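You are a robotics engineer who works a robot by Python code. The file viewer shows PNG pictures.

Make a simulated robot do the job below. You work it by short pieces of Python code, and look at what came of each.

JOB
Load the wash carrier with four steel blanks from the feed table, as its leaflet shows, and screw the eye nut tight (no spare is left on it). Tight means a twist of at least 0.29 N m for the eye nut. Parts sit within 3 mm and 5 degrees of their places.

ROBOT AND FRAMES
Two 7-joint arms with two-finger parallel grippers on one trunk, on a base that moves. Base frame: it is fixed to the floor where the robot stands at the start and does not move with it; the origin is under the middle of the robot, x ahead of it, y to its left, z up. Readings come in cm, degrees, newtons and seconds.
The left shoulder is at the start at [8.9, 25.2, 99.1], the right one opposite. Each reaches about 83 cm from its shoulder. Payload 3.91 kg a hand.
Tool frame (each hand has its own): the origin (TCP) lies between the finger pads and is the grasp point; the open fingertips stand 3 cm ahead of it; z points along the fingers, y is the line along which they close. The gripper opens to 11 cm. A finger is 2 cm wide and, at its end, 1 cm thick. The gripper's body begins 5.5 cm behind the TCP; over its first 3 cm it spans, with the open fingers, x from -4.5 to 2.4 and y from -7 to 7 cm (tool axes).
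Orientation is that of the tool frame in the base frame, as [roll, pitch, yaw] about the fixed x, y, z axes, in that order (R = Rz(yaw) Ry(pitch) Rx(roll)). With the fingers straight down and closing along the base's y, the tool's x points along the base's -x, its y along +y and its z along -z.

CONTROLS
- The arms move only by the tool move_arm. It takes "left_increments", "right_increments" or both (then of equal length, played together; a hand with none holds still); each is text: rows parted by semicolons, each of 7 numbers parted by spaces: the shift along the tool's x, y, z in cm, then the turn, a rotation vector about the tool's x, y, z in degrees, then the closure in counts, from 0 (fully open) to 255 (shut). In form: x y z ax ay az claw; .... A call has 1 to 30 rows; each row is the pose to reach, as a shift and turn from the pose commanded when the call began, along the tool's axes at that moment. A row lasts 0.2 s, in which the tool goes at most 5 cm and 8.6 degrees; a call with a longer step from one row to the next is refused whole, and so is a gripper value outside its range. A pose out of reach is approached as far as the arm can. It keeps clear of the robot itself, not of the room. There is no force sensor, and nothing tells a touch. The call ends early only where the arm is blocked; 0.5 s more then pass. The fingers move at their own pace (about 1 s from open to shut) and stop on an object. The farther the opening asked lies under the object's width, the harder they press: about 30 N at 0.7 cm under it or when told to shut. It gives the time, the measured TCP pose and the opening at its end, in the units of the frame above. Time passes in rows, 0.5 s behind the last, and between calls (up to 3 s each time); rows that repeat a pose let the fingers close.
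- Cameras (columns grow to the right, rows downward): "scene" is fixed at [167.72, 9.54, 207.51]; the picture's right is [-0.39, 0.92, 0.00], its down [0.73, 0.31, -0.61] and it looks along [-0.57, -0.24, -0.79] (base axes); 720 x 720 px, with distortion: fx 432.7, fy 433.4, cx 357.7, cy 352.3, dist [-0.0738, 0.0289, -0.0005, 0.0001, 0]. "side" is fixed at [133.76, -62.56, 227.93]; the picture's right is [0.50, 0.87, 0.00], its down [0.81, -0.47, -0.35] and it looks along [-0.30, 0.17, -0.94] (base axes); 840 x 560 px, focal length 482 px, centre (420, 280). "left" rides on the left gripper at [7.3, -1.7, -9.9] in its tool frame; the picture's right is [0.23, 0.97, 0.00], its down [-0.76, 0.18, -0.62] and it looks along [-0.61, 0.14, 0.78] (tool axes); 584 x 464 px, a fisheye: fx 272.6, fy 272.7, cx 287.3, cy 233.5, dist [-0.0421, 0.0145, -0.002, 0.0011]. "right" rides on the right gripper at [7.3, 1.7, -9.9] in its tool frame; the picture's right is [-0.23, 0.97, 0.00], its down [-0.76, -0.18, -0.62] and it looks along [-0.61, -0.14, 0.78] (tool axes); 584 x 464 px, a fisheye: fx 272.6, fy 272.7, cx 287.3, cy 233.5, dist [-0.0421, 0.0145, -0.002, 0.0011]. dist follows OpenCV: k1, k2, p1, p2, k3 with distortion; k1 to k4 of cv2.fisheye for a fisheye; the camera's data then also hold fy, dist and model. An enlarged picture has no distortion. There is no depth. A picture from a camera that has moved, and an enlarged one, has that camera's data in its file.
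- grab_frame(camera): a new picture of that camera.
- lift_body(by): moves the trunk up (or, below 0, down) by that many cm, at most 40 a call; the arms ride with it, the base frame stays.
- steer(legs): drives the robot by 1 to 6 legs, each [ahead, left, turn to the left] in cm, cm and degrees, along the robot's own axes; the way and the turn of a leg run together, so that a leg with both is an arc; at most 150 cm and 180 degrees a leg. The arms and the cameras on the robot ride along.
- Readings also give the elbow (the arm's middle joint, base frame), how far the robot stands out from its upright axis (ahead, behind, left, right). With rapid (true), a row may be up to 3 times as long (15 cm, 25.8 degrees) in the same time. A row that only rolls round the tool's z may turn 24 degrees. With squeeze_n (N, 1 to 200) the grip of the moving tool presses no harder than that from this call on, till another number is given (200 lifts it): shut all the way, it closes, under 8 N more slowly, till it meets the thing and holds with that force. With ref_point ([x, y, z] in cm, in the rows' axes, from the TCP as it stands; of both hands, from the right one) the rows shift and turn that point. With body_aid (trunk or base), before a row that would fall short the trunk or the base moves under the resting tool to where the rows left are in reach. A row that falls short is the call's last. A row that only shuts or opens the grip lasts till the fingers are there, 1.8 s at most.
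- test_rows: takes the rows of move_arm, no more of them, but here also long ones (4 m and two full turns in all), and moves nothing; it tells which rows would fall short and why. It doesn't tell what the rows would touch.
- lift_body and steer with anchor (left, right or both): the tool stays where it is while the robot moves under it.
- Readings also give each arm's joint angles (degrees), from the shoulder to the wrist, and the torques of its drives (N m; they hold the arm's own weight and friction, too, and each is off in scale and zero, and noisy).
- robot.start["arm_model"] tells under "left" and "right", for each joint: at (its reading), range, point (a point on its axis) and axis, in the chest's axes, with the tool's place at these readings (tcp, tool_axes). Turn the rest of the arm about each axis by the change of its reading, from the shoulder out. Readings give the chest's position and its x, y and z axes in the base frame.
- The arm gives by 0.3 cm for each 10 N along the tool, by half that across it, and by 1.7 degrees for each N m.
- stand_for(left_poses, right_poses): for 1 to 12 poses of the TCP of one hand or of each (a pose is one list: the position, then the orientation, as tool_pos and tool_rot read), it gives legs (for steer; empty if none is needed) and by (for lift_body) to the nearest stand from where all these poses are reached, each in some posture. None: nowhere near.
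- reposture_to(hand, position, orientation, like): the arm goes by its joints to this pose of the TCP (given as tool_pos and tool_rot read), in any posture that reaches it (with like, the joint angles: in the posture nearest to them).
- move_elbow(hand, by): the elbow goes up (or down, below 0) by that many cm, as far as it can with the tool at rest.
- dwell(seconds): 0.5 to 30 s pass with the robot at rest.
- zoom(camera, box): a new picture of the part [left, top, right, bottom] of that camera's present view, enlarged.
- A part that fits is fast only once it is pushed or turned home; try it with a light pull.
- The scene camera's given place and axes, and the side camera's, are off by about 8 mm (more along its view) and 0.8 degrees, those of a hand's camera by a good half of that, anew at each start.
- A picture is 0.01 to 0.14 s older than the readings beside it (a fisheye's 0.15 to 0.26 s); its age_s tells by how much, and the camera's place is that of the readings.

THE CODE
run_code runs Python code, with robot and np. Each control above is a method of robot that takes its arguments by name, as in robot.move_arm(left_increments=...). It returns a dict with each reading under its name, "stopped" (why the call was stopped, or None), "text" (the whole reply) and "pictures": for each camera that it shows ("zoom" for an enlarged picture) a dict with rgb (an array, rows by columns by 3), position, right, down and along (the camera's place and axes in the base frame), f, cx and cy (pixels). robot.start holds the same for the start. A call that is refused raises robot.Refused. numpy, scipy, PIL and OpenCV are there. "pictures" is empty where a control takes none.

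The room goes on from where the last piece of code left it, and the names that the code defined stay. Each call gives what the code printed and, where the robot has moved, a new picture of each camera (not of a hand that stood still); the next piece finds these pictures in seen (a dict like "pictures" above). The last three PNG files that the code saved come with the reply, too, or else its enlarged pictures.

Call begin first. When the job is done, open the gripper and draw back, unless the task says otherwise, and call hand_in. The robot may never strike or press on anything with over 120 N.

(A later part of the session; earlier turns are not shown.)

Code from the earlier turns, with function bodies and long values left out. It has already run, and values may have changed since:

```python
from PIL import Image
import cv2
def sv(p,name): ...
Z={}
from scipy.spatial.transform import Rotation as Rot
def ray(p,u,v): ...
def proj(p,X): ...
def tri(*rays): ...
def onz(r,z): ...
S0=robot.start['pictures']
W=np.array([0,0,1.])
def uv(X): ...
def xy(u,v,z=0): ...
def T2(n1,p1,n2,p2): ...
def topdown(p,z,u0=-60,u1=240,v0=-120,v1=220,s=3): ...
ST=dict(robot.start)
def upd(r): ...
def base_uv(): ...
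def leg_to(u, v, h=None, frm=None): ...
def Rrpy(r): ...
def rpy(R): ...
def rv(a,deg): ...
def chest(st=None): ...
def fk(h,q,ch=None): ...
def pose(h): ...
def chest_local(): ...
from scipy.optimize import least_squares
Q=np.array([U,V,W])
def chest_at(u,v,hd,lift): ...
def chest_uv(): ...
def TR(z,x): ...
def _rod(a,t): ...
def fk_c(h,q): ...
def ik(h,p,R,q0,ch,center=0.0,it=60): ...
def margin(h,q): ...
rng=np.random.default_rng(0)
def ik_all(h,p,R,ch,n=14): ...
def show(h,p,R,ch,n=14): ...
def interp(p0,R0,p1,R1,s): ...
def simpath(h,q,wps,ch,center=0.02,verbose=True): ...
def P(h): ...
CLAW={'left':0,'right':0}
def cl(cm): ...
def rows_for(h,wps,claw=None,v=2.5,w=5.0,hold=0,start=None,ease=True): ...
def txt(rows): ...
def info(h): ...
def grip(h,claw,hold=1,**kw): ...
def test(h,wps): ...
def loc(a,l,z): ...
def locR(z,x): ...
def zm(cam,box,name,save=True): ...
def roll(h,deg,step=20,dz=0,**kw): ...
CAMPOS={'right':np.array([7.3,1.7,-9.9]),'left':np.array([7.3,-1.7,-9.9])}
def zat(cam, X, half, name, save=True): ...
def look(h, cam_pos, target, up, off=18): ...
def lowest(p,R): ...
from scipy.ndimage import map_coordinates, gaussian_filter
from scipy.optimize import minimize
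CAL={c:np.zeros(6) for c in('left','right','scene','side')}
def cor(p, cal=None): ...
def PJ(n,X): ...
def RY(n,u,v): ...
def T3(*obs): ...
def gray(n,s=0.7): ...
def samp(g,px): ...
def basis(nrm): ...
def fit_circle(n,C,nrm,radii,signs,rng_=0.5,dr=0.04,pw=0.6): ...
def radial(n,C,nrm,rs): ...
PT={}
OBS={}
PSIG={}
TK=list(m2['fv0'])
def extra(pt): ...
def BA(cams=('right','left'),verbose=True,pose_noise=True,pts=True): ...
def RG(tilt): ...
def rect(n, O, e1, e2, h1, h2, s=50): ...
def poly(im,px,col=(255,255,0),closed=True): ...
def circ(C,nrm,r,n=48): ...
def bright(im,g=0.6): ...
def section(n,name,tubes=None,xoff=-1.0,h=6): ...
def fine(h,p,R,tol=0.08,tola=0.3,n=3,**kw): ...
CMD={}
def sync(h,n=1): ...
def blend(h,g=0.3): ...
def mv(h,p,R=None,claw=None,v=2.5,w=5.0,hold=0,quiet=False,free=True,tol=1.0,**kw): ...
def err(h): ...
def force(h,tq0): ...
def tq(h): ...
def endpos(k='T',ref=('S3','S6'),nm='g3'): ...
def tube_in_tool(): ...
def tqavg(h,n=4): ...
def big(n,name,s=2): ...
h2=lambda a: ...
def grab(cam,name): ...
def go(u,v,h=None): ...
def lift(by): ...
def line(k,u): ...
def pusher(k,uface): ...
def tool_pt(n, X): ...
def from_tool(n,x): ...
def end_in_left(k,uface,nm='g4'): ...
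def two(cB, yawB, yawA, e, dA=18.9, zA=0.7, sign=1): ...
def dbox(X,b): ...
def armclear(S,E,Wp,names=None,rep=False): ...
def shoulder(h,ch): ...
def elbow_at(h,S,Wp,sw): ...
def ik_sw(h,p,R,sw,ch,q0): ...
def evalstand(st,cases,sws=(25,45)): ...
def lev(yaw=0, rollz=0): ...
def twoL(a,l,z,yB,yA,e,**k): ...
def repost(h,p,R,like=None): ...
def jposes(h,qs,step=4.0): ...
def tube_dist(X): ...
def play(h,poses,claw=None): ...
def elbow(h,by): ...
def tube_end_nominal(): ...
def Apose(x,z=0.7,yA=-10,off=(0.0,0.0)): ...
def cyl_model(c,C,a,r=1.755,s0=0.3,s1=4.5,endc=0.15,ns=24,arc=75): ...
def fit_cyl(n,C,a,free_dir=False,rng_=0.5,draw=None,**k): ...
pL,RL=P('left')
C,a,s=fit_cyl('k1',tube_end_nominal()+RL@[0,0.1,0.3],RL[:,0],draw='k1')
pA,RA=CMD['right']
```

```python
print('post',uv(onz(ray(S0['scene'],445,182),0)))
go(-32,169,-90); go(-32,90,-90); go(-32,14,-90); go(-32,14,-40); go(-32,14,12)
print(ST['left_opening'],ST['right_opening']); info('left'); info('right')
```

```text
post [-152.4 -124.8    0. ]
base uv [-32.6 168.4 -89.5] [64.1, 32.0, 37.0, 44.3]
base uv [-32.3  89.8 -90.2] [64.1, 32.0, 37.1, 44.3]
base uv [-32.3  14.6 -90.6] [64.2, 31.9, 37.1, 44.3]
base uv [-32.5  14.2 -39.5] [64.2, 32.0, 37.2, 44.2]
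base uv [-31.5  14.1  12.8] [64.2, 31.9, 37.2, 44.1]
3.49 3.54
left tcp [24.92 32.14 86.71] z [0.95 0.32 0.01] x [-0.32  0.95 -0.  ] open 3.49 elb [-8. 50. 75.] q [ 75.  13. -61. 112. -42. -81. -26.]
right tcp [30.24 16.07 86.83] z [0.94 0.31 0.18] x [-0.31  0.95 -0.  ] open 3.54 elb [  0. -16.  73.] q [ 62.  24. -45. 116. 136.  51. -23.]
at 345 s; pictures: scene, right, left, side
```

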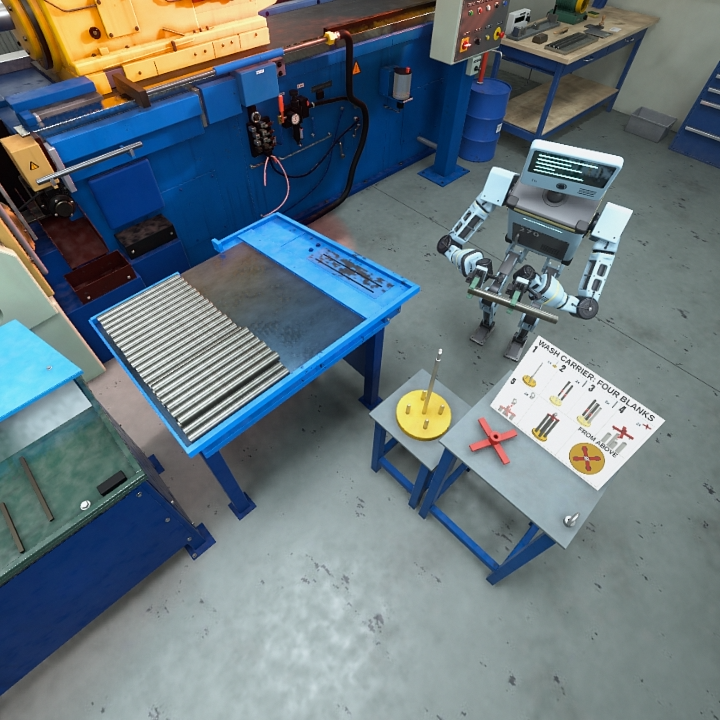

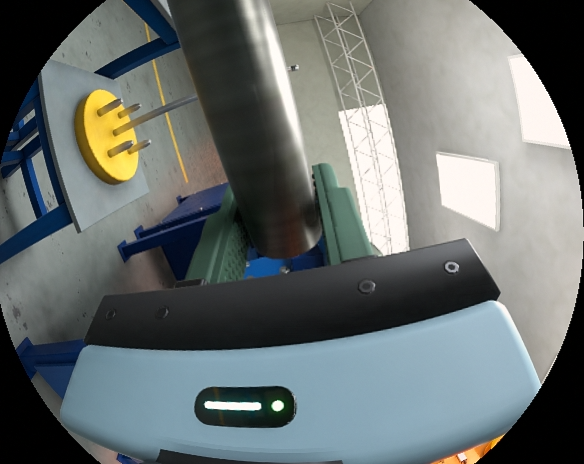

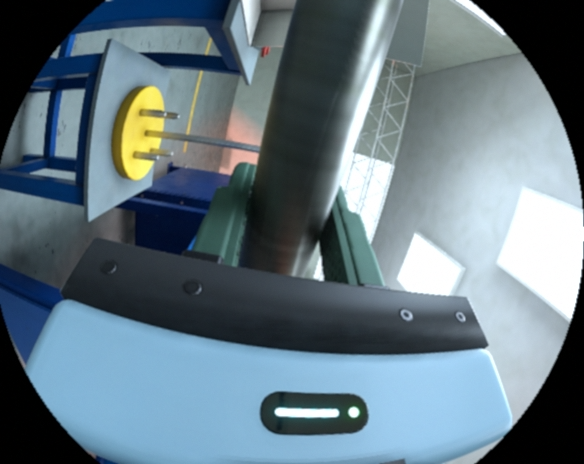

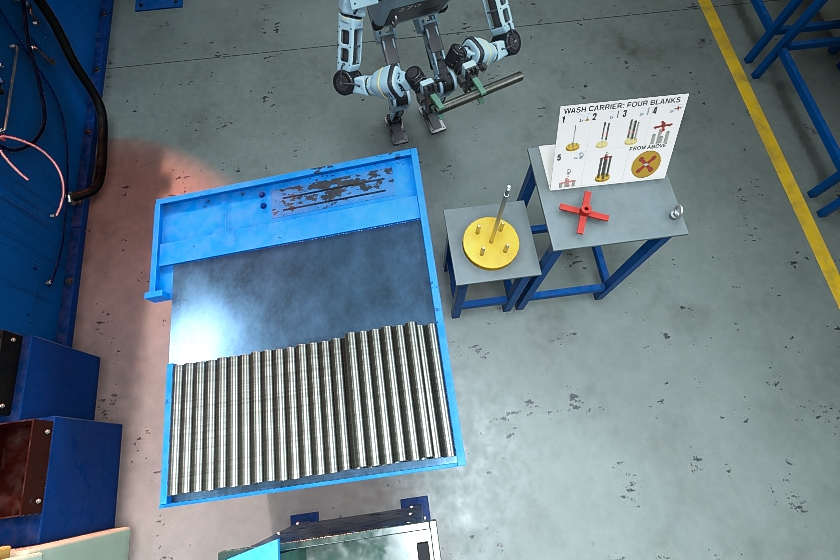

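```python
def camR(p): return np.stack([p['right'],p['down'],p['along']],1)
MNT={'right':np.mean([Z[n]['tool'][1].T@camR(Z[n]) for n in('ev0','ev1','ev2','ev3','ev4')],0),'left':np.mean([Z['fv%d'%i]['tool'][1].T@camR(Z['fv%d'%i]) for i in range(5)],0)}
def fixtool(p,cam):
    Rt=Rot.from_matrix(camR(p)@MNT[cam].T).as_matrix(); p['cam']=cam; p['tool']=(np.array(p['position'])-Rt@CAMPOS[cam],Rt)
for n in('c_r0','c_r1'): fixtool(Z[n],'right')
print([np.round(Z[n]['tool'][1].T@(Z[n]['position']-Z[n]['tool'][0]),2) for n in('ev0','ev1','ev2','ev3','ev4','k1','g0')])
zat('right',(73.5,31,62),12,'c_r2',save=False); zat('left',(73.5,31,62),12,'c_l2',save=False)
big('c_r2','a');big('c_l2','b')
for k,o in {'pB':[('c_r0',(250,238)),('c_r1',(313,234))],'pC':[('c_r0',(375,205)),('c_r1',(410,201))],'pD':[('c_r0',(416,334)),('c_r1',(452,344))],'post':[('c_r0',(223,532)),('c_r1',(158,171))]}.items(): print(k,T3(*o))
```

```text
[array([ 7.34,  1.54, -9.79]), array([ 7.39,  1.79, -9.69]), array([ 7.36,  1.66, -9.88]), array([ 7.35,  1.8 , -9.7 ]), array([ 7.34,  1.91, -9.72]), array([ 7.24,  1.75, -9.87]), array([ 7.49,  1.7 , -9.75])]
pB (array([67.68, 36.27, 62.84]), [0.16, 0.16])
pC (array([76.85, 36.16, 62.67]), [0.05, 0.05])
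pD (array([76.82, 26.82, 62.68]), [0.05, 0.05])
post (array([71.97, 31.65, 97.34]), [0.08, 0.08])
at 345 s; pictures: a.png, b.png
```

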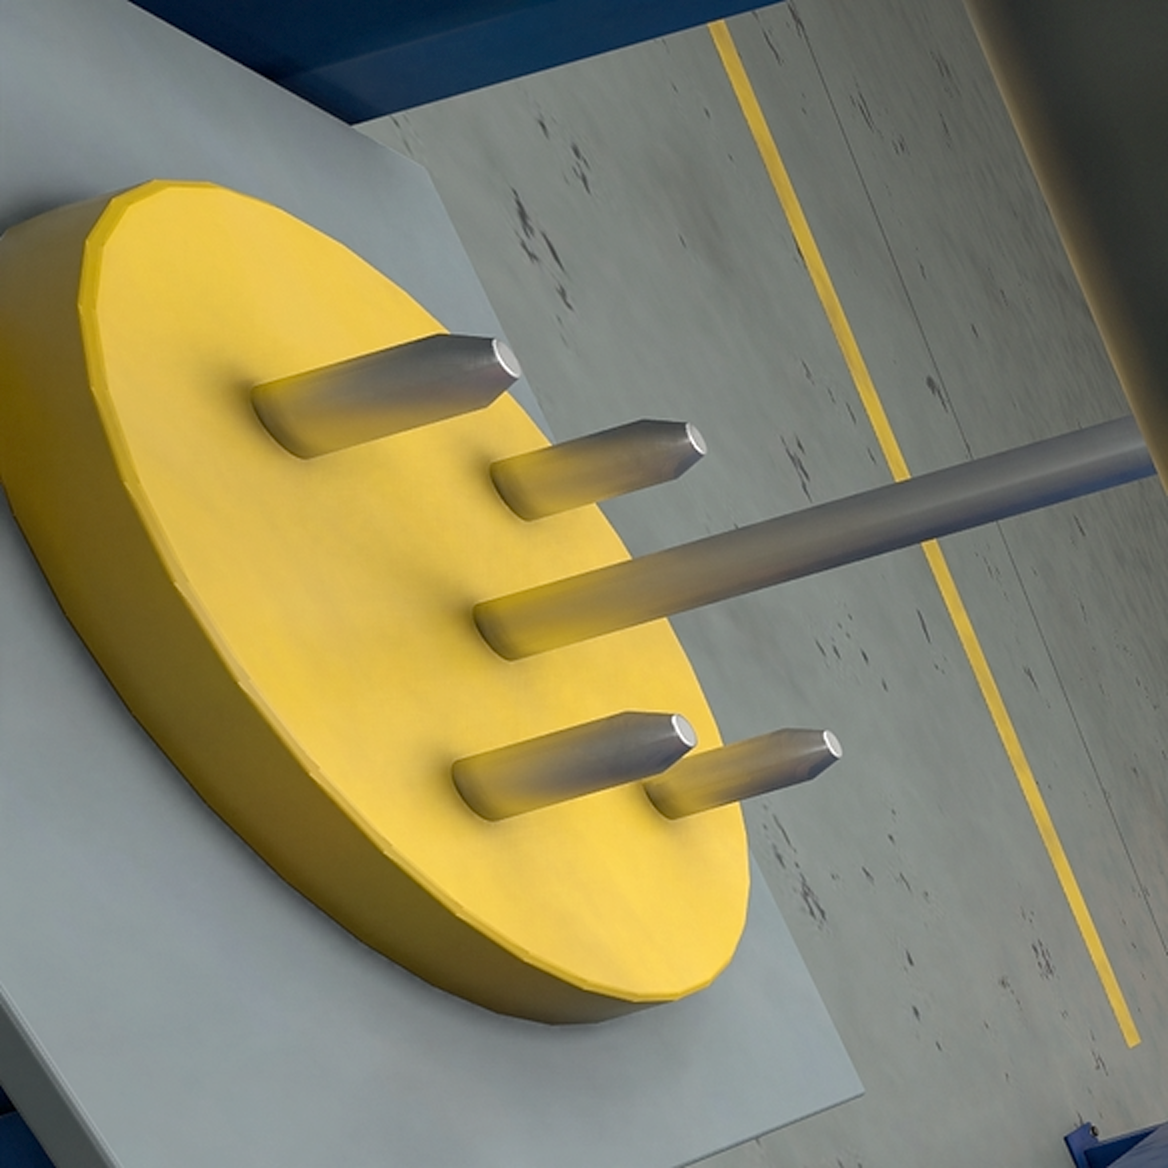

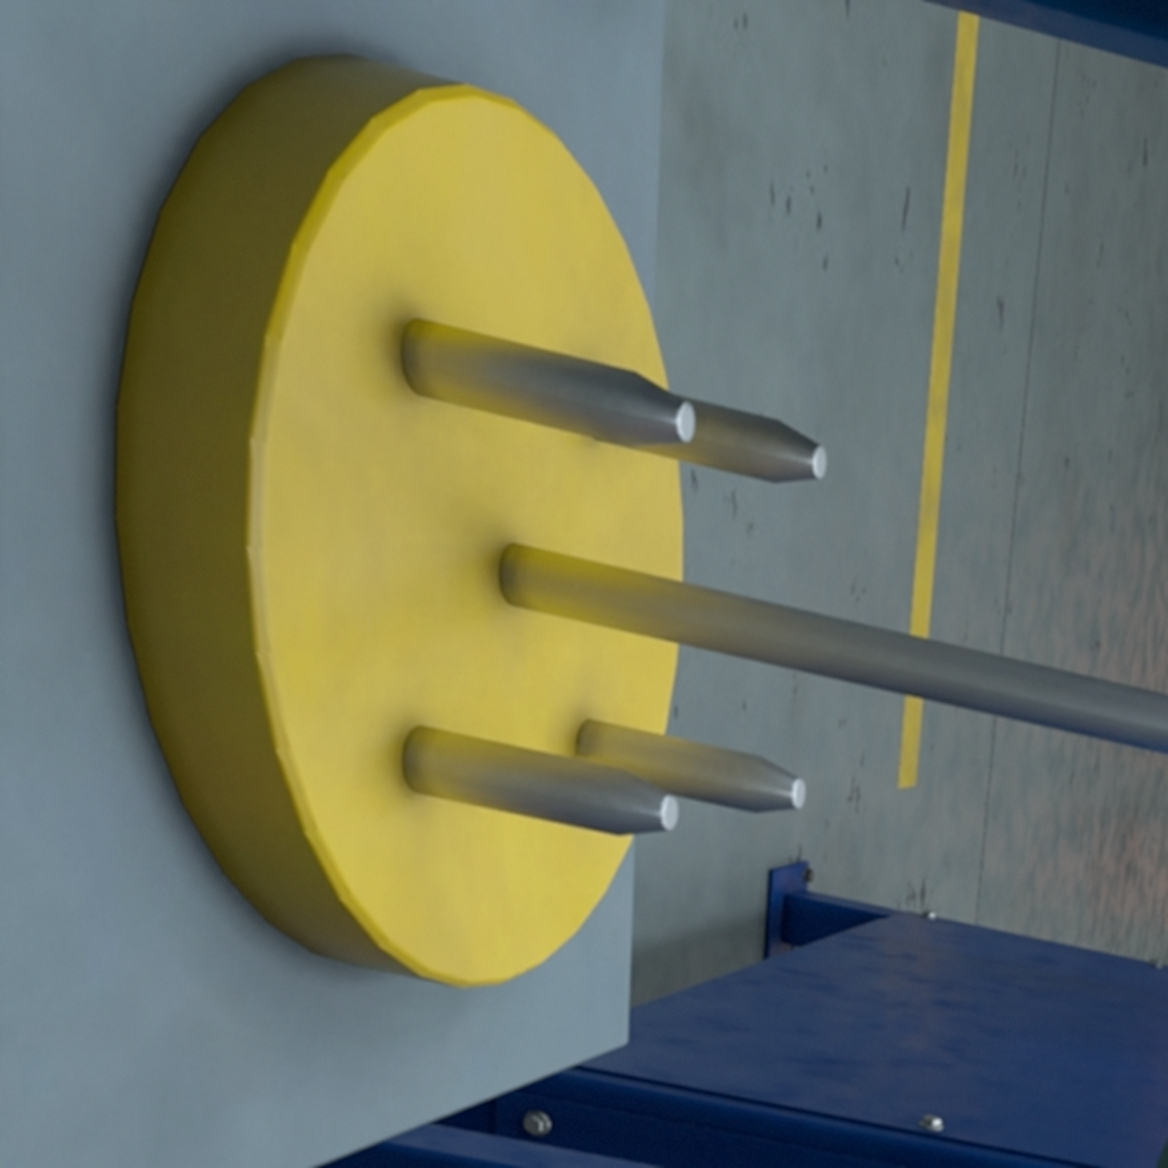

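```python
CAMPOS={'right':np.array([7.33,1.71,-9.85]),'left':np.array([7.33,-1.71,-9.85])}
for n,p in Z.items():
    if p.get('cam') in CAMPOS: fixtool(p,p['cam'])
_zat=zat
def zat(cam,X,half,name,save=True):
    z=_zat(cam,X,half,name,save)
    if cam in CAMPOS: fixtool(z,cam)
    return z
def disc(n,px,rad=9):
    g=gaussian_filter(Z[n]['rgb'].astype(float).min(2),0.6); x,y=px
    for it in range(3):
        x0,y0=int(round(x))-rad,int(round(y))-rad; w=g[y0:y0+2*rad+1,x0:x0+2*rad+1]
        from scipy.ndimage import label,binary_fill_holes
        hi=np.median(w[rad-1:rad+2,rad-1:rad+2]); lo=np.median(np.r_[w[0],w[-1],w[:,0],w[:,-1]]); lab,_=label(w>(hi+lo)/2); mk=binary_fill_holes(lab==lab[rad,rad]); yy,xx=np.nonzero(mk); x,y=xx.mean()+x0,yy.mean()+y0
    return np.array([x,y])
mm={'c_r0':dict(pB=(250,238),pC=(375,205),pD=(416,334),post=(223,532)),'c_r1':dict(pC=(410,201),pD=(452,344),pA=(363,373),post=(158,171)),
'c_r2':dict(pB=h2((506,358)),pC=h2((695,438)),pA=h2((684,732)),pD=h2((833,745))),'c_l2':dict(pB=h2((685,421)),pC=h2((819,462)),pA=h2((669,812)),pD=h2((798,793))),
'c_sc':dict(post=(468,73),pA=(355,366),pB=(484,469),pC=(373,573),pD=(244,464)),'c_si':dict(post=(478,59),pA=(326,259),pB=(447,244),pC=(472,355),pD=(348,370))}
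for n in mm:
    for k,px in mm[n].items():
        d=disc(n,px,22 if k=='post' and n.startswith('c_r') else 13); 
        if np.linalg.norm(d-px)>2.0: print('keep manual',n,k,d,px); d=np.array(px,float)
        OBS[(n,k)]=d
    PSIG[n]=0.6
def extra(pt):
    out=[]
    if 'Tf' in pt:
        D=np.array([pt[k+'f']-pt[k] for k in TK]); Dm=D.mean(0); out.append((D-Dm).ravel()/0.02); out.append([Dm[2]/0.05])
    if 'pA' in pt and 'post' in pt:
        pg=np.array([pt[k] for k in('pA','pB','pC','pD')]); c=pg.mean(0)
        out.append((pg[:,2]-c[2])/0.01); out.append((pt['post'][:2]-c[:2])/0.02)
        d=pg[:,:2]-c[:2]
        for i in range(4): out.append((d[(i+1)%4]-np.array([d[i][1],-d[i][0]]))/0.01)
    return np.concatenate(out)
import re
src_sig=np.array([.07,.07,.07,.1,.1,.1])
def BA(cams=('right','left','scene','side'),verbose=True,pts=True):
    keys=sorted({k for _,k in OBS}); keys=[k for k in keys if sum(1 for (n,kk) in OBS if kk==k)>=2]
    pics=sorted({n for n,k in OBS if k in keys}); hp=[n for n in pics if Z[n]['cam'] in CAMPOS]
    grp={n:[k for (nn,k) in OBS if nn==n and k in keys] for n in pics}
    for k in keys:
        if k not in PT: PT[k]=T3(*[(n,OBS[(n,kk)]) for (n,kk) in OBS if kk==k and Z[n]['cam'] in CAMPOS])[0]
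    nc=len(cams)*6; npnt=3*len(keys)
    x0=np.r_[np.concatenate([CAL[c] for c in cams]),np.concatenate([PT[k] for k in keys]),np.zeros(6*len(hp))]
    def res(x,rep=False):
        cal=dict(CAL)
        for i,c in enumerate(cams): cal[c]=x[6*i:6*i+6]
        pt={k:x[nc+3*i:nc+3*i+3] for i,k in enumerate(keys)}; out=[extra(pt)]
        for n in pics:
            d=cal[Z[n]['cam']].copy()
            if n in hp: j=nc+npnt+6*hp.index(n); d=d+x[j:j+6]; out.append(x[j:j+6]/src_sig)
            e=proj(cor(Z[n],d),np.array([pt[k] for k in grp[n]]))-np.array([OBS[(n,k)] for k in grp[n]])
            out.append(e.ravel()/PSIG.get(n,0.4))
            if rep: print(n,'rms px',np.sqrt((e**2).mean()).round(2),(x[j:j+6]) if n in hp else '')
        for c in cams: out.append(cal[c]/(np.array([.4,.4,.4,.4,.4,.4]) if c in CAMPOS else np.array([1,1,1,.8,.8,.8])))
        return np.concatenate(out)
    r=least_squares(res,x0,loss='soft_l1',f_scale=2.0,max_nfev=25)
    for i,c in enumerate(cams): CAL[c]=r.x[6*i:6*i+6]
    for i,k in enumerate(keys): PT[k]=r.x[nc+3*i:nc+3*i+3]
    if verbose:
        res(r.x,True); sd=np.sqrt(np.diag(np.linalg.inv(r.jac.T@r.jac)))
        for i,c in enumerate(cams): print(c,CAL[c],'sd',sd[6*i:6*i+6])
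        for i,k in enumerate(keys):
            if pts is True or k in pts: print(k,PT[k],'sd',sd[nc+3*i:nc+3*i+3])
PT0={k:v.copy() for k,v in PT.items()}
BA(pts=('pA','pB','pC','pD','post','S1','S1f','T','Tf'))
```

```text
keep manual c_sc post [467.79  76.82] (468, 73)
c_l2 rms px 0.23 [-0.04 -0.05 -0.03  0.15 -0.19  0.03]
c_r0 rms px 0.32 [ 0.04 -0.01  0.05  0.1   0.18  0.02]
c_r1 rms px 0.21 [ 0.39 -0.01 -0.04  0.08  0.16  0.1 ]
c_r2 rms px 0.29 [-0.29  0.06 -0.01 -0.09 -1.17 -0.35]
c_sc rms px 0.1 
c_si rms px 0.06 
e0 rms px 0.14 [-0.02  0.07 -0.24 -0.04 -0.09 -0.09]
ev0 rms px 0.11 [ 0.01 -0.04  0.07  0.06  0.05 -0.1 ]
ev1 rms px 0.1 [-0.   -0.01  0.05 -0.03  0.   -0.01]
ev2 rms px 0.11 [-0.04 -0.05  0.07  0.05 -0.04 -0.04]
ev3 rms px 0.14 [ 0.02  0.03 -0.05 -0.11  0.04  0.1 ]
ev4 rms px 0.16 [-0.02 -0.03 -0.01 -0.04 -0.03  0.38]
fv0 rms px 0.12 [ 0.03  0.02  0.01 -0.01  0.04 -0.02]
fv1 rms px 0.12 [ 0.    0.06 -0.04 -0.11  0.03 -0.07]
fv2 rms px 0.13 [-0.04 -0.01  0.1  -0.04 -0.01 -0.03]
fv3 rms px 0.1 [ 0.   -0.01  0.03  0.03  0.04 -0.04]
fv4 rms px 0.12 [ 0.03 -0.   -0.08 -0.01  0.04  0.17]
right [-0.31  0.19 -0.38 -0.15  0.01 -0.24] sd [0.09 0.07 0.17 0.08 0.1  0.13]
left [-0.39  0.18 -0.24 -0.02  0.02 -0.1 ] sd [0.1  0.07 0.17 0.11 0.12 0.14]
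scene [0.93 0.67 0.02 0.73 0.08 0.57] sd [0.52 0.36 0.44 0.06 0.15 0.2 ]
side [ 0.12  0.11  0.19  0.19  0.29 -0.22] sd [0.47 0.51 0.51 0.12 0.11 0.23]
S1 [111.29  -4.09  96.33] sd [0.11 0.06 0.1 ]
S1f [147.14  -3.82  96.32] sd [0.1  0.06 0.1 ]
T [111.68 -16.74  97.62] sd [0.11 0.07 0.1 ]
Tf [147.53 -16.47  97.62] sd [0.1  0.07 0.1 ]
pA [67.45 27.54 63.69] sd [0.11 0.11 0.12]
pB [67.45 36.72 63.69] sd [0.11 0.11 0.12]
pC [76.64 36.72 63.69] sd [0.11 0.12 0.12]
pD [76.64 27.54 63.69] sd [0.11 0.11 0.12]
post [72.03 32.11 98.13] sd [0.1  0.11 0.1 ]
at 345 s; pictures: none, as the robot has not moved
```

```python
print(onz(RY('c_r2',*h2((1135,1045))),0),onz(RY('c_l2',*h2((907,787))),0))
for k in('pA','pB','pC','pD'): print(k,T3(*[(n,OBS[(n,k)]) for n in('c_r2','c_l2')]),onz(RY('c_r2',*OBS[('c_r2',k)]),63),onz(RY('c_l2',*OBS[('c_l2',k)]),63))
for n,h in(('c_r2','right'),('c_l2','left')):
    print(n,{k:v for k,v in Z[n].items() if k in('f','cx','cy','age_s')},Q@Z[n]['tool'][0],rpy(Z[n]['tool'][1]),ST[h+'_tool_rot'],P(h)[0])
upd(robot.dwell(seconds=1.0))
zat('right',(73.5,31,62),12,'c_r3',save=False); zat('left',(73.5,31,62),12,'c_l3',save=False)
for n,o,h in(('c_r3','c_r2','right'),('c_l3','c_l2','left')):
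    print(n,{k:v for k,v in Z[n].items() if k in('f','cx','cy','age_s')},Q@Z[n]['tool'][0],rpy(Z[n]['tool'][1]),ST[h+'_tool_rot'],P(h)[0])
    for k in('pA','pB','pC','pD'):
        g=PJ(n,onz(RY(o,*OBS[(o,k)]),63))[0]
        print(k,g,fit_circle(n,onz(RY(o,*OBS[(o,k)]),63),W,[0.42],[-1],1.5,dr=0.06)[1])
big('c_r3','a',1)
```

```text
[305.26   8.4    0.  ] [312.63   3.2    0.  ]
pA (array([63.7 , 28.28, 65.25]), [0.11, 0.11]) [68.22 29.14 63.  ] [69.78 27.44 63.  ]
pB (array([63.65, 36.83, 65.24]), [0.12, 0.12]) [68.11 38.52 63.  ] [69.72 37.01 63.  ]
pC (array([71.73, 36.85, 65.42]), [0.14, 0.14]) [77.43 38.69 63.  ] [79.44 37.06 63.  ]
pD (array([71.82, 28.39, 65.42]), [0.12, 0.12]) [77.58 29.33 63.  ] [79.45 27.49 63.  ]
c_r2 {'f': 778.6, 'cx': 872.2, 'cy': 678.2, 'age_s': 0.243} [30.3  16.07 86.58] [79.84  0.04 85.73] [79.9, 0.1, 85.5] [30.24 16.07 86.83]
c_l2 {'f': 974.0, 'cx': 855.5, 'cy': 712.0, 'age_s': 0.164} [24.93 32.15 86.73] [89.55  0.32 85.83] [89.5, 0.2, 85.8] [24.92 32.14 86.71]
c_r3 {'f': 778.6, 'cx': 872.2, 'cy': 678.2, 'age_s': 0.242} [30.31 16.02 86.58] [79.85  0.05 85.74] [79.9, 0.1, 85.5] [30.24 16.02 86.83]
pA [340.93 364.08] [67.95 28.07 63.  ]
pB [252.59 178.14] [67.62 37.3  63.  ]
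pC [347.29 218.39] [76.97 37.33 63.  ]
pD [415.41 370.85] [77.08 28.09 63.  ]
c_l3 {'f': 974.0, 'cx': 855.5, 'cy': 712.0, 'age_s': 0.164} [24.94 32.11 86.73] [89.54  0.32 85.84] [89.5, 0.2, 85.8] [24.93 32.02 86.78]
pA [333.79 405.15] [69.82 26.72 63.  ]
pB [341.75 210.23] [69.87 36.3  63.  ]
pC [408.79 230.49] [79.56 36.27 63.  ]
pD [398.23 395.52] [79.49 26.69 63.  ]
at 346 s; pictures: scene, side, a.png
```

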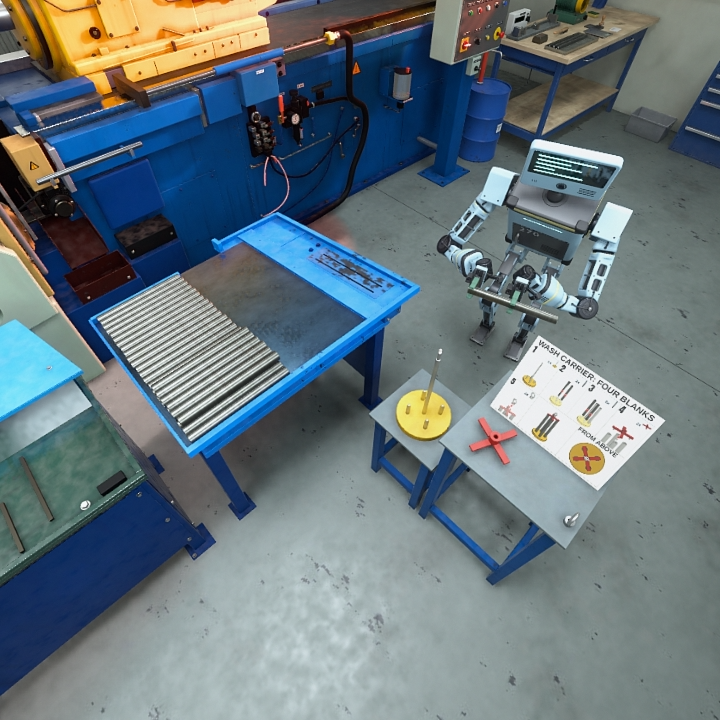

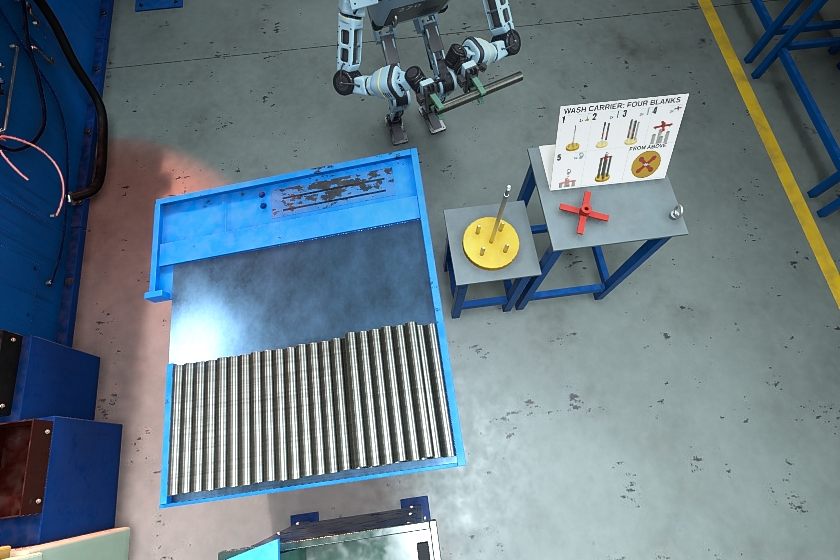

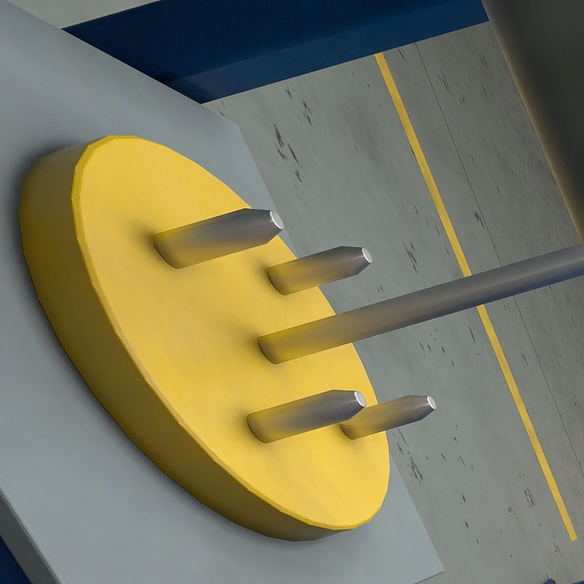

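```python
for n,o in(('c_r3','c_r2'),('c_l3','c_l2')):
    for k in('pA','pB','pC','pD'):
        OBS[(n,k)]=fit_circle(n,onz(RY(o,*OBS[(o,k)]),63),W,[0.42],[-1],1.5,dr=0.06)[0]
    PSIG[n]=0.6
for key in [k for k in OBS if k[0] in('c_r2','c_l2','c_r0','c_r1','e0')]: del OBS[key]
BA(pts=('pA','pB','pC','pD','post','S1','S1f','T','Tf'))
```

```text
c_l3 rms px 0.26 [ 0.09 -0.04  0.01  0.09  0.13  0.07]
c_r3 rms px 0.52 [-0.1   0.05  0.   -0.09 -0.18 -0.06]
c_sc rms px 0.1 
c_si rms px 0.14 
ev0 rms px 0.11 [ 0.03 -0.02  0.02  0.07  0.06 -0.14]
ev1 rms px 0.07 [ 0.02  0.03 -0.03 -0.03  0.02 -0.01]
ev2 rms px 0.08 [-0.04 -0.03  0.04  0.06 -0.03 -0.06]
ev3 rms px 0.12 [ 0.04  0.01 -0.05 -0.06  0.06  0.06]
ev4 rms px 0.15 [ 0.03 -0.04  0.01  0.01  0.03  0.33]
fv0 rms px 0.13 [ 0.02 -0.   -0.03  0.03  0.01 -0.03]
fv1 rms px 0.09 [-0.02  0.07 -0.04 -0.1  -0.04 -0.  ]
fv2 rms px 0.1 [-0.05 -0.03  0.06  0.01 -0.04 -0.05]
fv3 rms px 0.09 [-0.02  0.01  0.05  0.01 -0.   -0.07]
fv4 rms px 0.09 [-0.02  0.01 -0.04 -0.04 -0.03  0.1 ]
right [-0.48  0.01  0.2  -0.48 -0.1  -0.07] sd [0.12 0.08 0.22 0.12 0.14 0.16]
left [-0.6   0.18  0.17 -0.01  0.29 -0.03] sd [0.1  0.07 0.21 0.11 0.12 0.15]
scene [-0.15  0.76 -0.71  0.73 -0.02  0.61] sd [0.74 0.44 0.7  0.06 0.23 0.22]
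side [-0.37  0.87 -0.6   0.12  0.27 -0.17] sd [0.62 0.63 0.71 0.17 0.15 0.25]
S1 [111.39  -4.19  96.36] sd [0.11 0.07 0.11]
S1f [147.2   -3.88  96.36] sd [0.1  0.07 0.11]
T [111.73 -16.64  97.61] sd [0.11 0.07 0.1 ]
Tf [147.54 -16.34  97.61] sd [0.1  0.08 0.11]
pA [67.36 27.61 63.96] sd [0.31 0.13 0.16]
pB [67.36 36.7  63.95] sd [0.31 0.14 0.16]
pC [76.45 36.71 63.96] sd [0.33 0.15 0.16]
pD [76.45 27.62 63.96] sd [0.33 0.14 0.16]
post [71.91 32.16 98.22] sd [0.32 0.14 0.23]
at 346 s; pictures: none, as the robot has not moved
```

```python
O=(PT['pA']+PT['pB'])/2-[0,0,4]
im,to=rect('c_l3',O,[0,-1,0],[0,0,1],8,6,60)
for z in np.arange(55,66,1.0): poly(im,to([[O[0],O[1]+0.6,z],[O[0],O[1]+1.2,z]]),closed=False); cv2.putText(im,'%d'%z,tuple(int(x) for x in to([O[0],O[1]+2.2,z])[0]),0,0.5,(255,0,0),1)
Image.fromarray(im).save('a.png')
cc=np.r_[PT['post'][:2],0]
o=Z['c_l3']['rgb'].copy()
for z,col in((58.0,(255,0,0)),(55.0,(0,0,255))): poly(o,PJ('c_l3',circ(cc+[0,0,z],W,11)),col)
Image.fromarray(cv2.resize(o,None,fx=2,fy=2)).save('b.png')
```

```text
at 346 s; pictures: a.png, b.png
```

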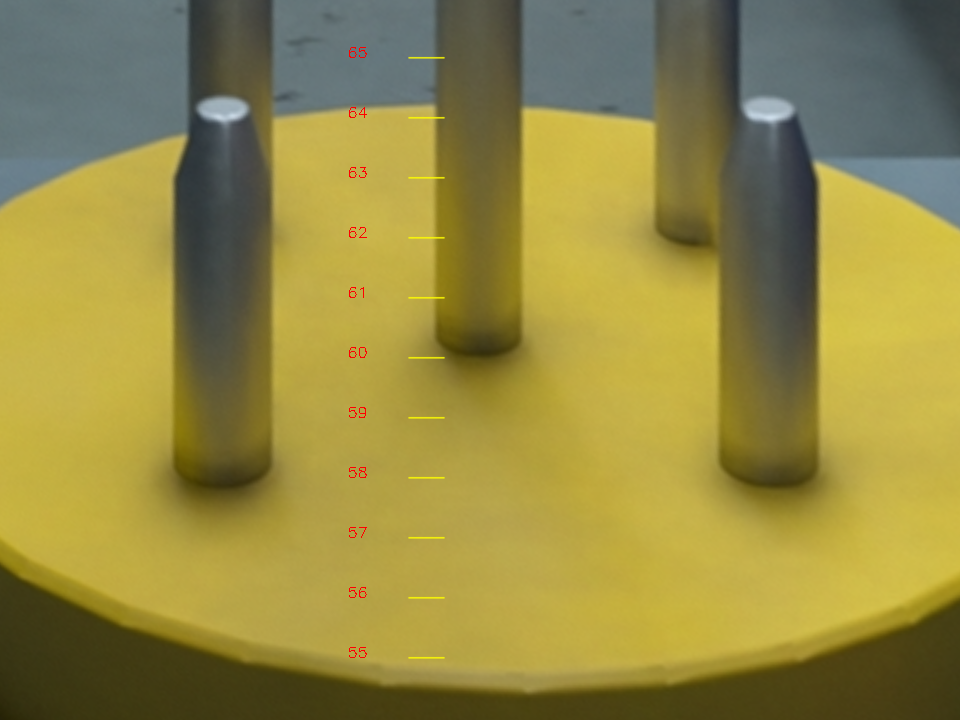

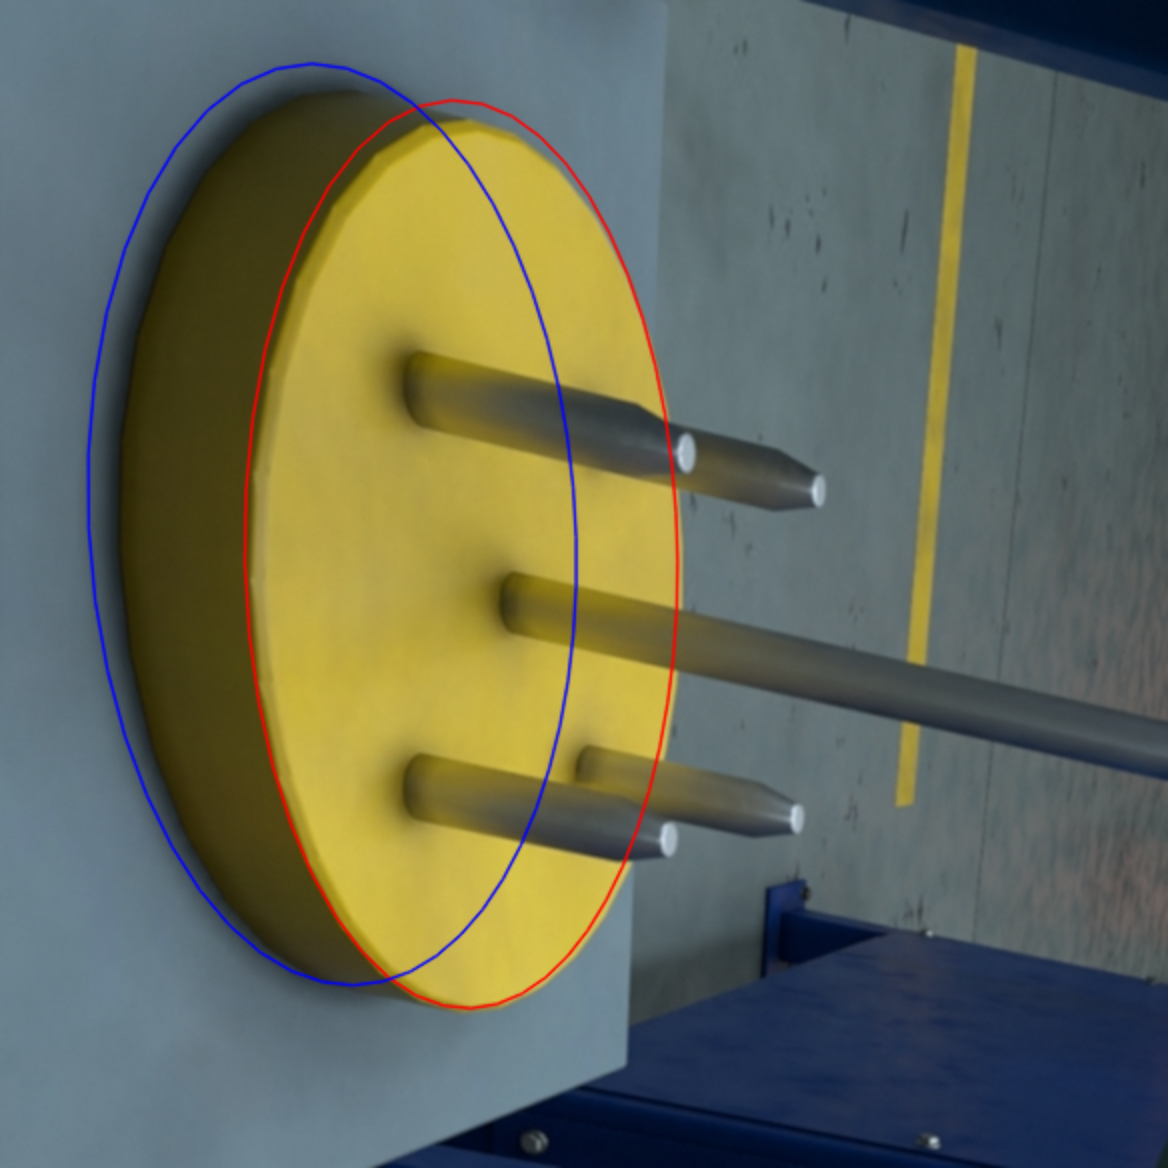

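```python
def settle(t=0.6): return upd(robot.dwell(seconds=t))
def end_in_right(guess,nm='k1',draw=True,rng_=0.5,**k):
    pR,RR=P('right'); pL,RL=P('left')
    E=pR+RR@np.array(guess,float); zat('right',E+RR[:,0]*1.5,4.2,nm,save=False)
    E=from_tool(nm,guess); a=pL+RL@TL-E; a/=np.linalg.norm(a)
    C,a,s=fit_cyl(nm,E,a,rng_=rng_,draw=nm if draw else None,**k)
    e=tool_pt(nm,C); print('end in right tool',e,'score %.2f'%s,'in left tool',RL.T@(pR+RR@e-pL)); return e
TL=np.array([0,0,0.25])
settle()
grip('right',cl(4.8),hold=2)
pA,RA=CMD['right']
mv('right',pA+RA@[-3.6,0,-0.3],RA,v=0.7,hold=2,free=True)
grip('right',cl(2.05),hold=2); settle()
e=end_in_right([2.0,0,0.9])
```

```text
right opening 4.82
right tcp [31.05 12.6  86.65] z [0.94 0.31 0.17] x [-0.31  0.95 -0.  ] open 4.82 elb [ -0. -20.  74.] q [ 60.  29. -42. 118. 138.  48. -21.]
right opening 2.1
end in right tool [ 1.77 -0.29  1.59] score 2.08 in left tool [-18.56  -0.13   1.24]
at 351 s; pictures: scene, right, side, k1.png
```

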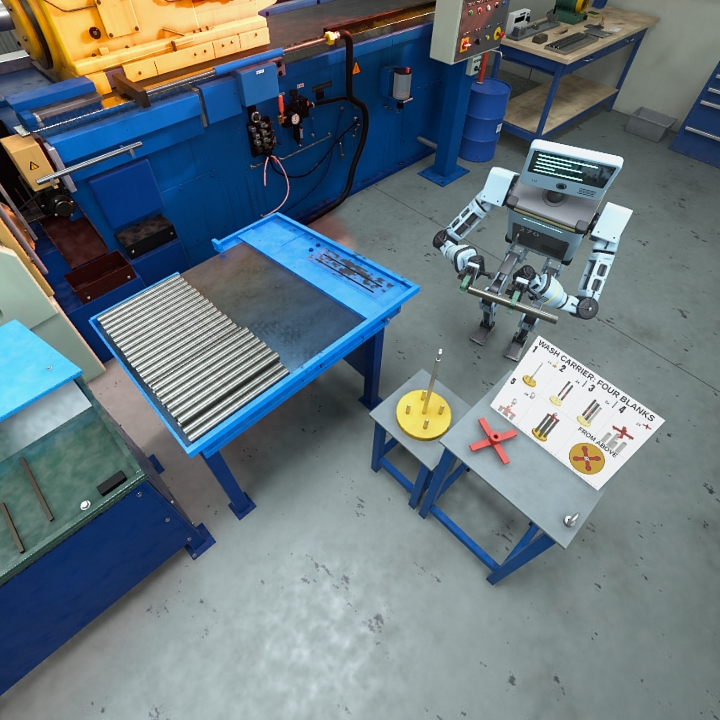

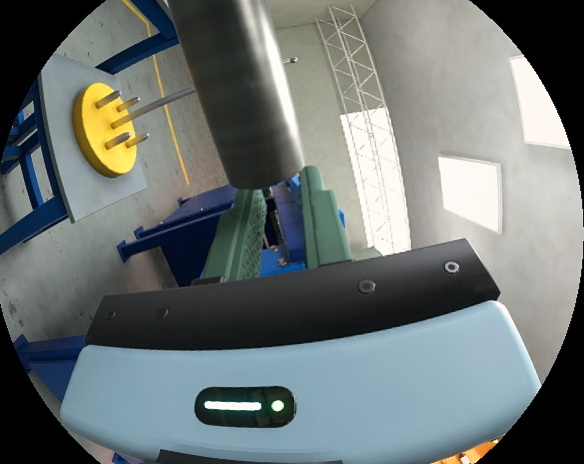

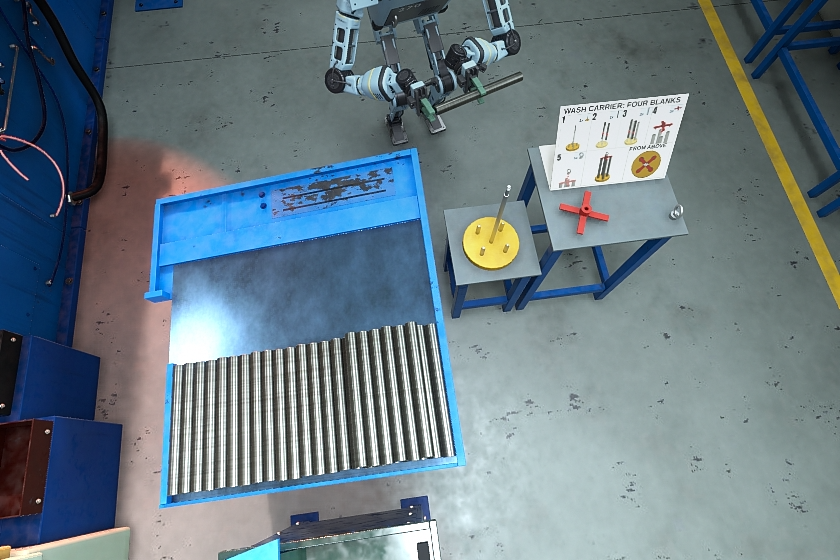

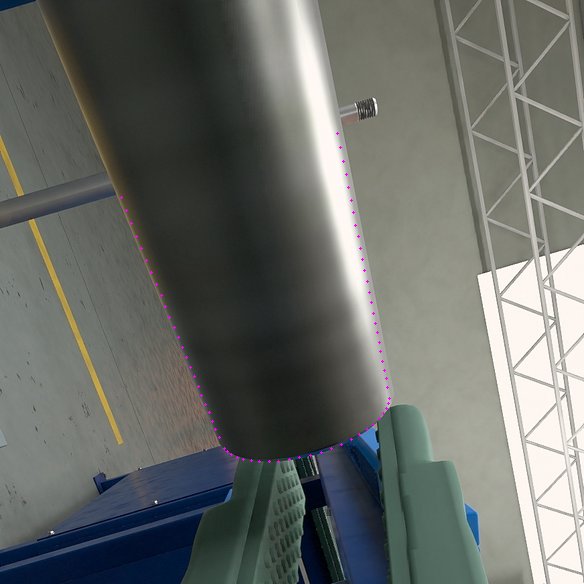

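```python
pA,RA=CMD['right']
mv('right',pA+RA@[0.75,-0.2,0.1],RA,v=0.25,hold=3,free=True)
e=end_in_right([1.1,0,1.05],rng_=0.25)
E=P('right')[0]+P('right')[1]@e
zat('scene',E,9,'a'); zat('side',E,9,'b')
```

```text
right tcp [31.02 13.41 86.6 ] z [0.94 0.31 0.17] x [-0.31  0.95 -0.  ] open 2.1 elb [ -0. -19.  74.] q [ 61.  28. -43. 118. 138.  48. -22.]
end in right tool [ 0.96 -0.14  1.46] score 1.79 in left tool [-18.56  -0.09   1.32]
at 352 s; pictures: scene, right, side, k1.png, a.png, b.png
```

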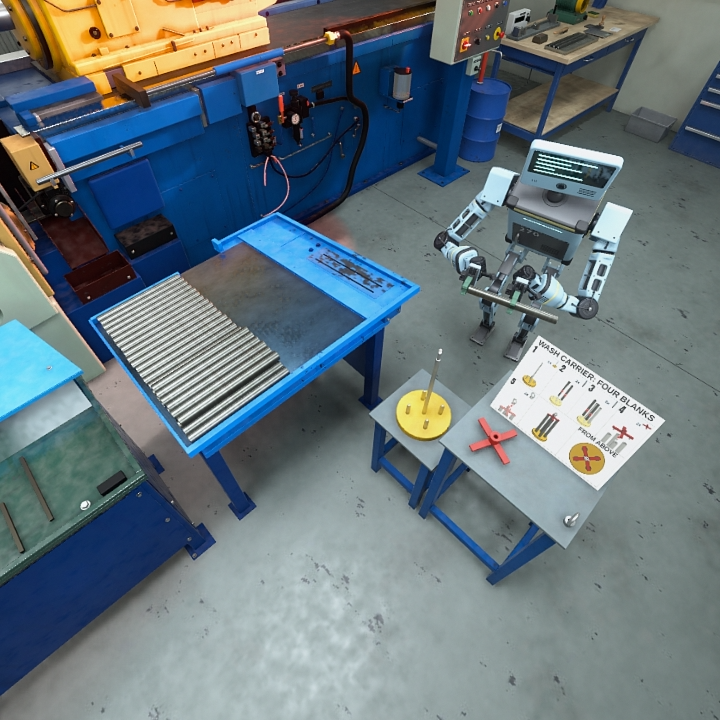

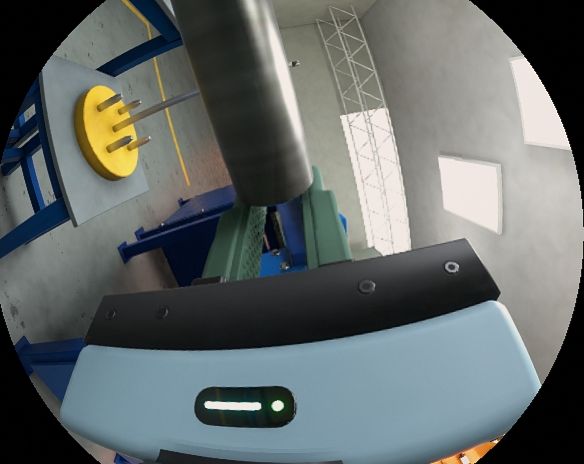

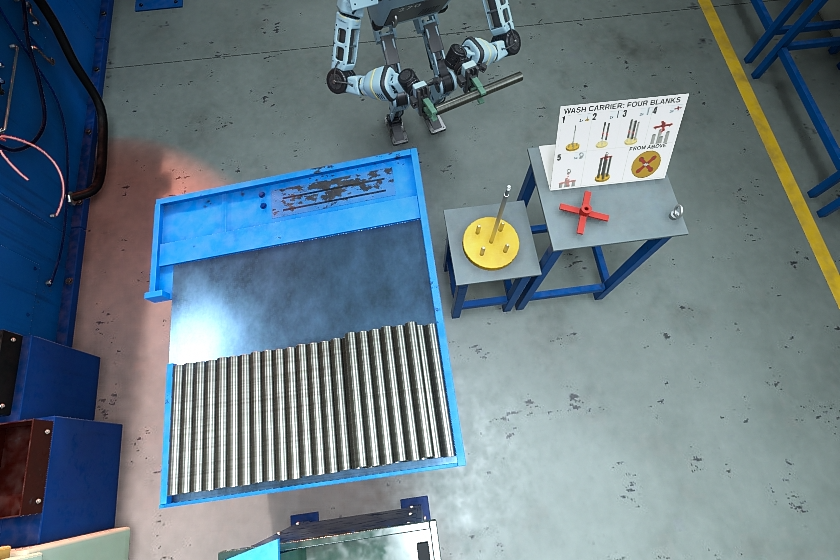

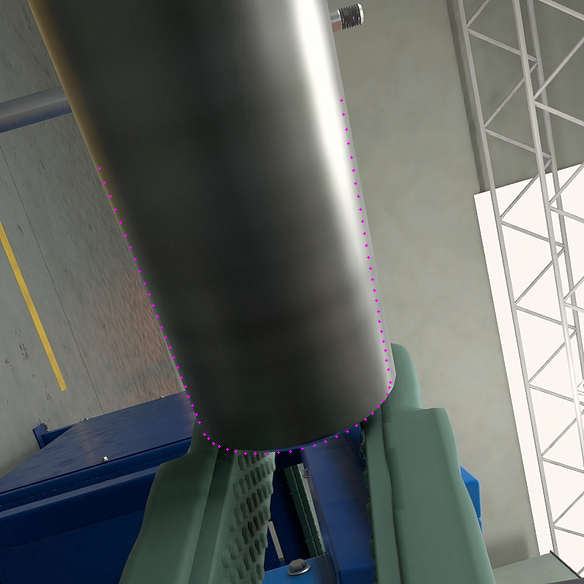

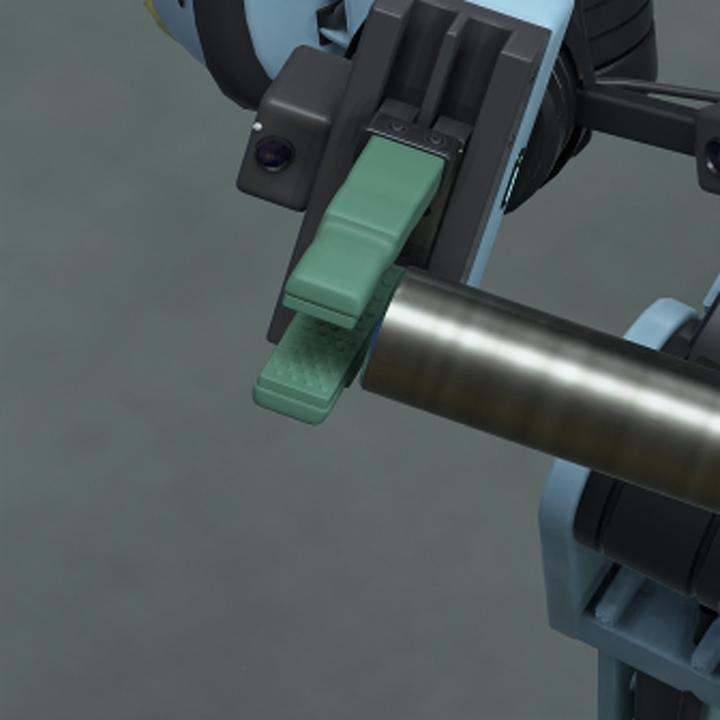

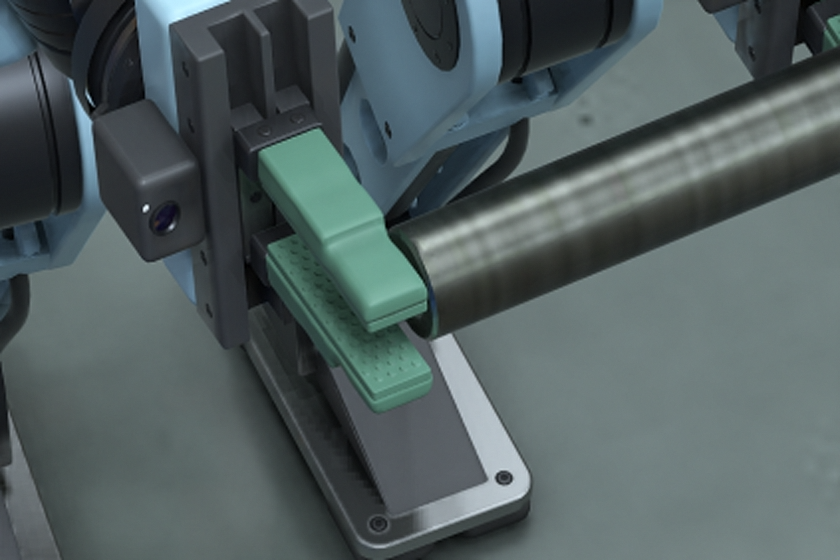

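```python
grip('right',cl(1.2),hold=2)
pA,RA=CMD['right']
mv('right',pA+RA@[0.3,0,0.0],RA,v=0.15,hold=2,free=False,quiet=True)
def mv2(poses,hold=1,tol=1.2,claws=None):
    # poses: list of ((pL,RL),(pR,RR)), one a row
    poses=list(poses)+[poses[-1]]*hold
    for i in range(0,len(poses),30):
        seg=poses[i:i+30]; kw={}
        for j,h in enumerate(('left','right')):
            p0,R0=CMD[h]; kw[h+'_increments']=txt([np.r_[R0.T@(x[j][0]-p0),np.degrees(Rot.from_matrix(R0.T@x[j][1]).as_rotvec()),CLAW[h]] for x in seg])
        r=upd(robot.move_arm(**kw)); CMD['left'],CMD['right']=seg[-1]
        eL,eR=err('left'),err('right')
        if r.get('stopped') or max(np.linalg.norm(eL[0]),np.linalg.norm(eR[0]))>tol: print(r['text'][:300],eL,eR); raise RuntimeError('short')
    print('errL',*eL,'errR',*eR,'open',ST['left_opening'],ST['right_opening'])
def ease(n): s=np.arange(1,n+1)/n; return 0.3*s+0.7*(0.5-0.5*np.cos(np.pi*s))
def rigid(pL1,RL1,spin=0,n=None,v=1.2,w=2.0):
    # left goes to (pL1,RL1); right rides with it and spins about the blank's axis
    pL,RL=CMD['left']; pR,RR=CMD['right']; d=RL.T@(pR-pL); M=RL.T@RR; ez=np.array([0,0,ZF])
    pL1=np.array(pL1,float)
    n=n or int(np.ceil(max(np.linalg.norm(pL1-pL)/v,np.degrees(Rot.from_matrix(RL.T@RL1).magnitude())/w,abs(spin)/w,3)))
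    out=[]
    for s in ease(n):
        p,R=interp(pL,RL,pL1,RL1,s); R2=R@M; c=p+R@d+R2@ez; R3=R2@rv([1,0,0],spin*s); out.append(((p,R),(c-R3@ez,R3)))
    return out
def test2(poses):
    kw={}; k=max(1,len(poses)//12); seg=poses[k-1::k]+[poses[-1]]
    for j,h in enumerate(('left','right')):
        p0,R0=CMD[h]; kw[h+'_increments']=txt([np.r_[R0.T@(x[j][0]-p0),np.degrees(Rot.from_matrix(R0.T@x[j][1]).as_rotvec()),CLAW[h]] for x in seg])
    r=robot.test_rows(**kw); print(r['text']); return 'every row' in r['text']
ZF=1.1
tR0=tqavg('right'); tL0=tq('left')
pL,RL=CMD['left']; print(RL[:,2],RL[:,0])
full=rigid(loc(62,0,89),lev(4,90),spin=15); test2(full)
ps=rigid(loc(60,4,87.5),lev(6,25),spin=3)
if test2(ps): mv2(ps,hold=3)
print('R',force('right',tR0)); info('left'); info('right')
e=end_in_right([1.0,0,1.05],rng_=0.25)
E=P('right')[0]+P('right')[1]@e
zat('scene',E,9,'a'); zat('side',E,9,'b')
```

```text
right opening 1.21
[0.95 0.32 0.01] [-0.32  0.95 -0.  ]
every row is in reach
every row is in reach
errL [0.02 0.   0.03] [-0.03  0.09 -0.16] errR [-0.09 -0.15  0.05] [ 0.15 -0.13 -0.05] open 3.49 1.21
R [-6.65  3.05  1.3 ]
left tcp [26.11 31.26 87.53] z [ 0.95  0.32 -0.  ] x [-0.29  0.86  0.42] open 3.49 elb [-6. 51. 78.] q [ 81.  13. -65. 110. -37. -85. -47.]
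right tcp [31.46 14.41 79.2 ] z [0.96 0.27 0.1 ] x [-0.29  0.86  0.43] open 1.21 elb [ -5. -15.  70.] q [ 51.  18. -36. 109. 129.  40.   2.]
end in right tool [0.8  0.05 1.25] score 2.04 in left tool [-18.75   0.12   0.93]
at 359 s; pictures: scene, right, left, side, k1.png, a.png, b.png
```

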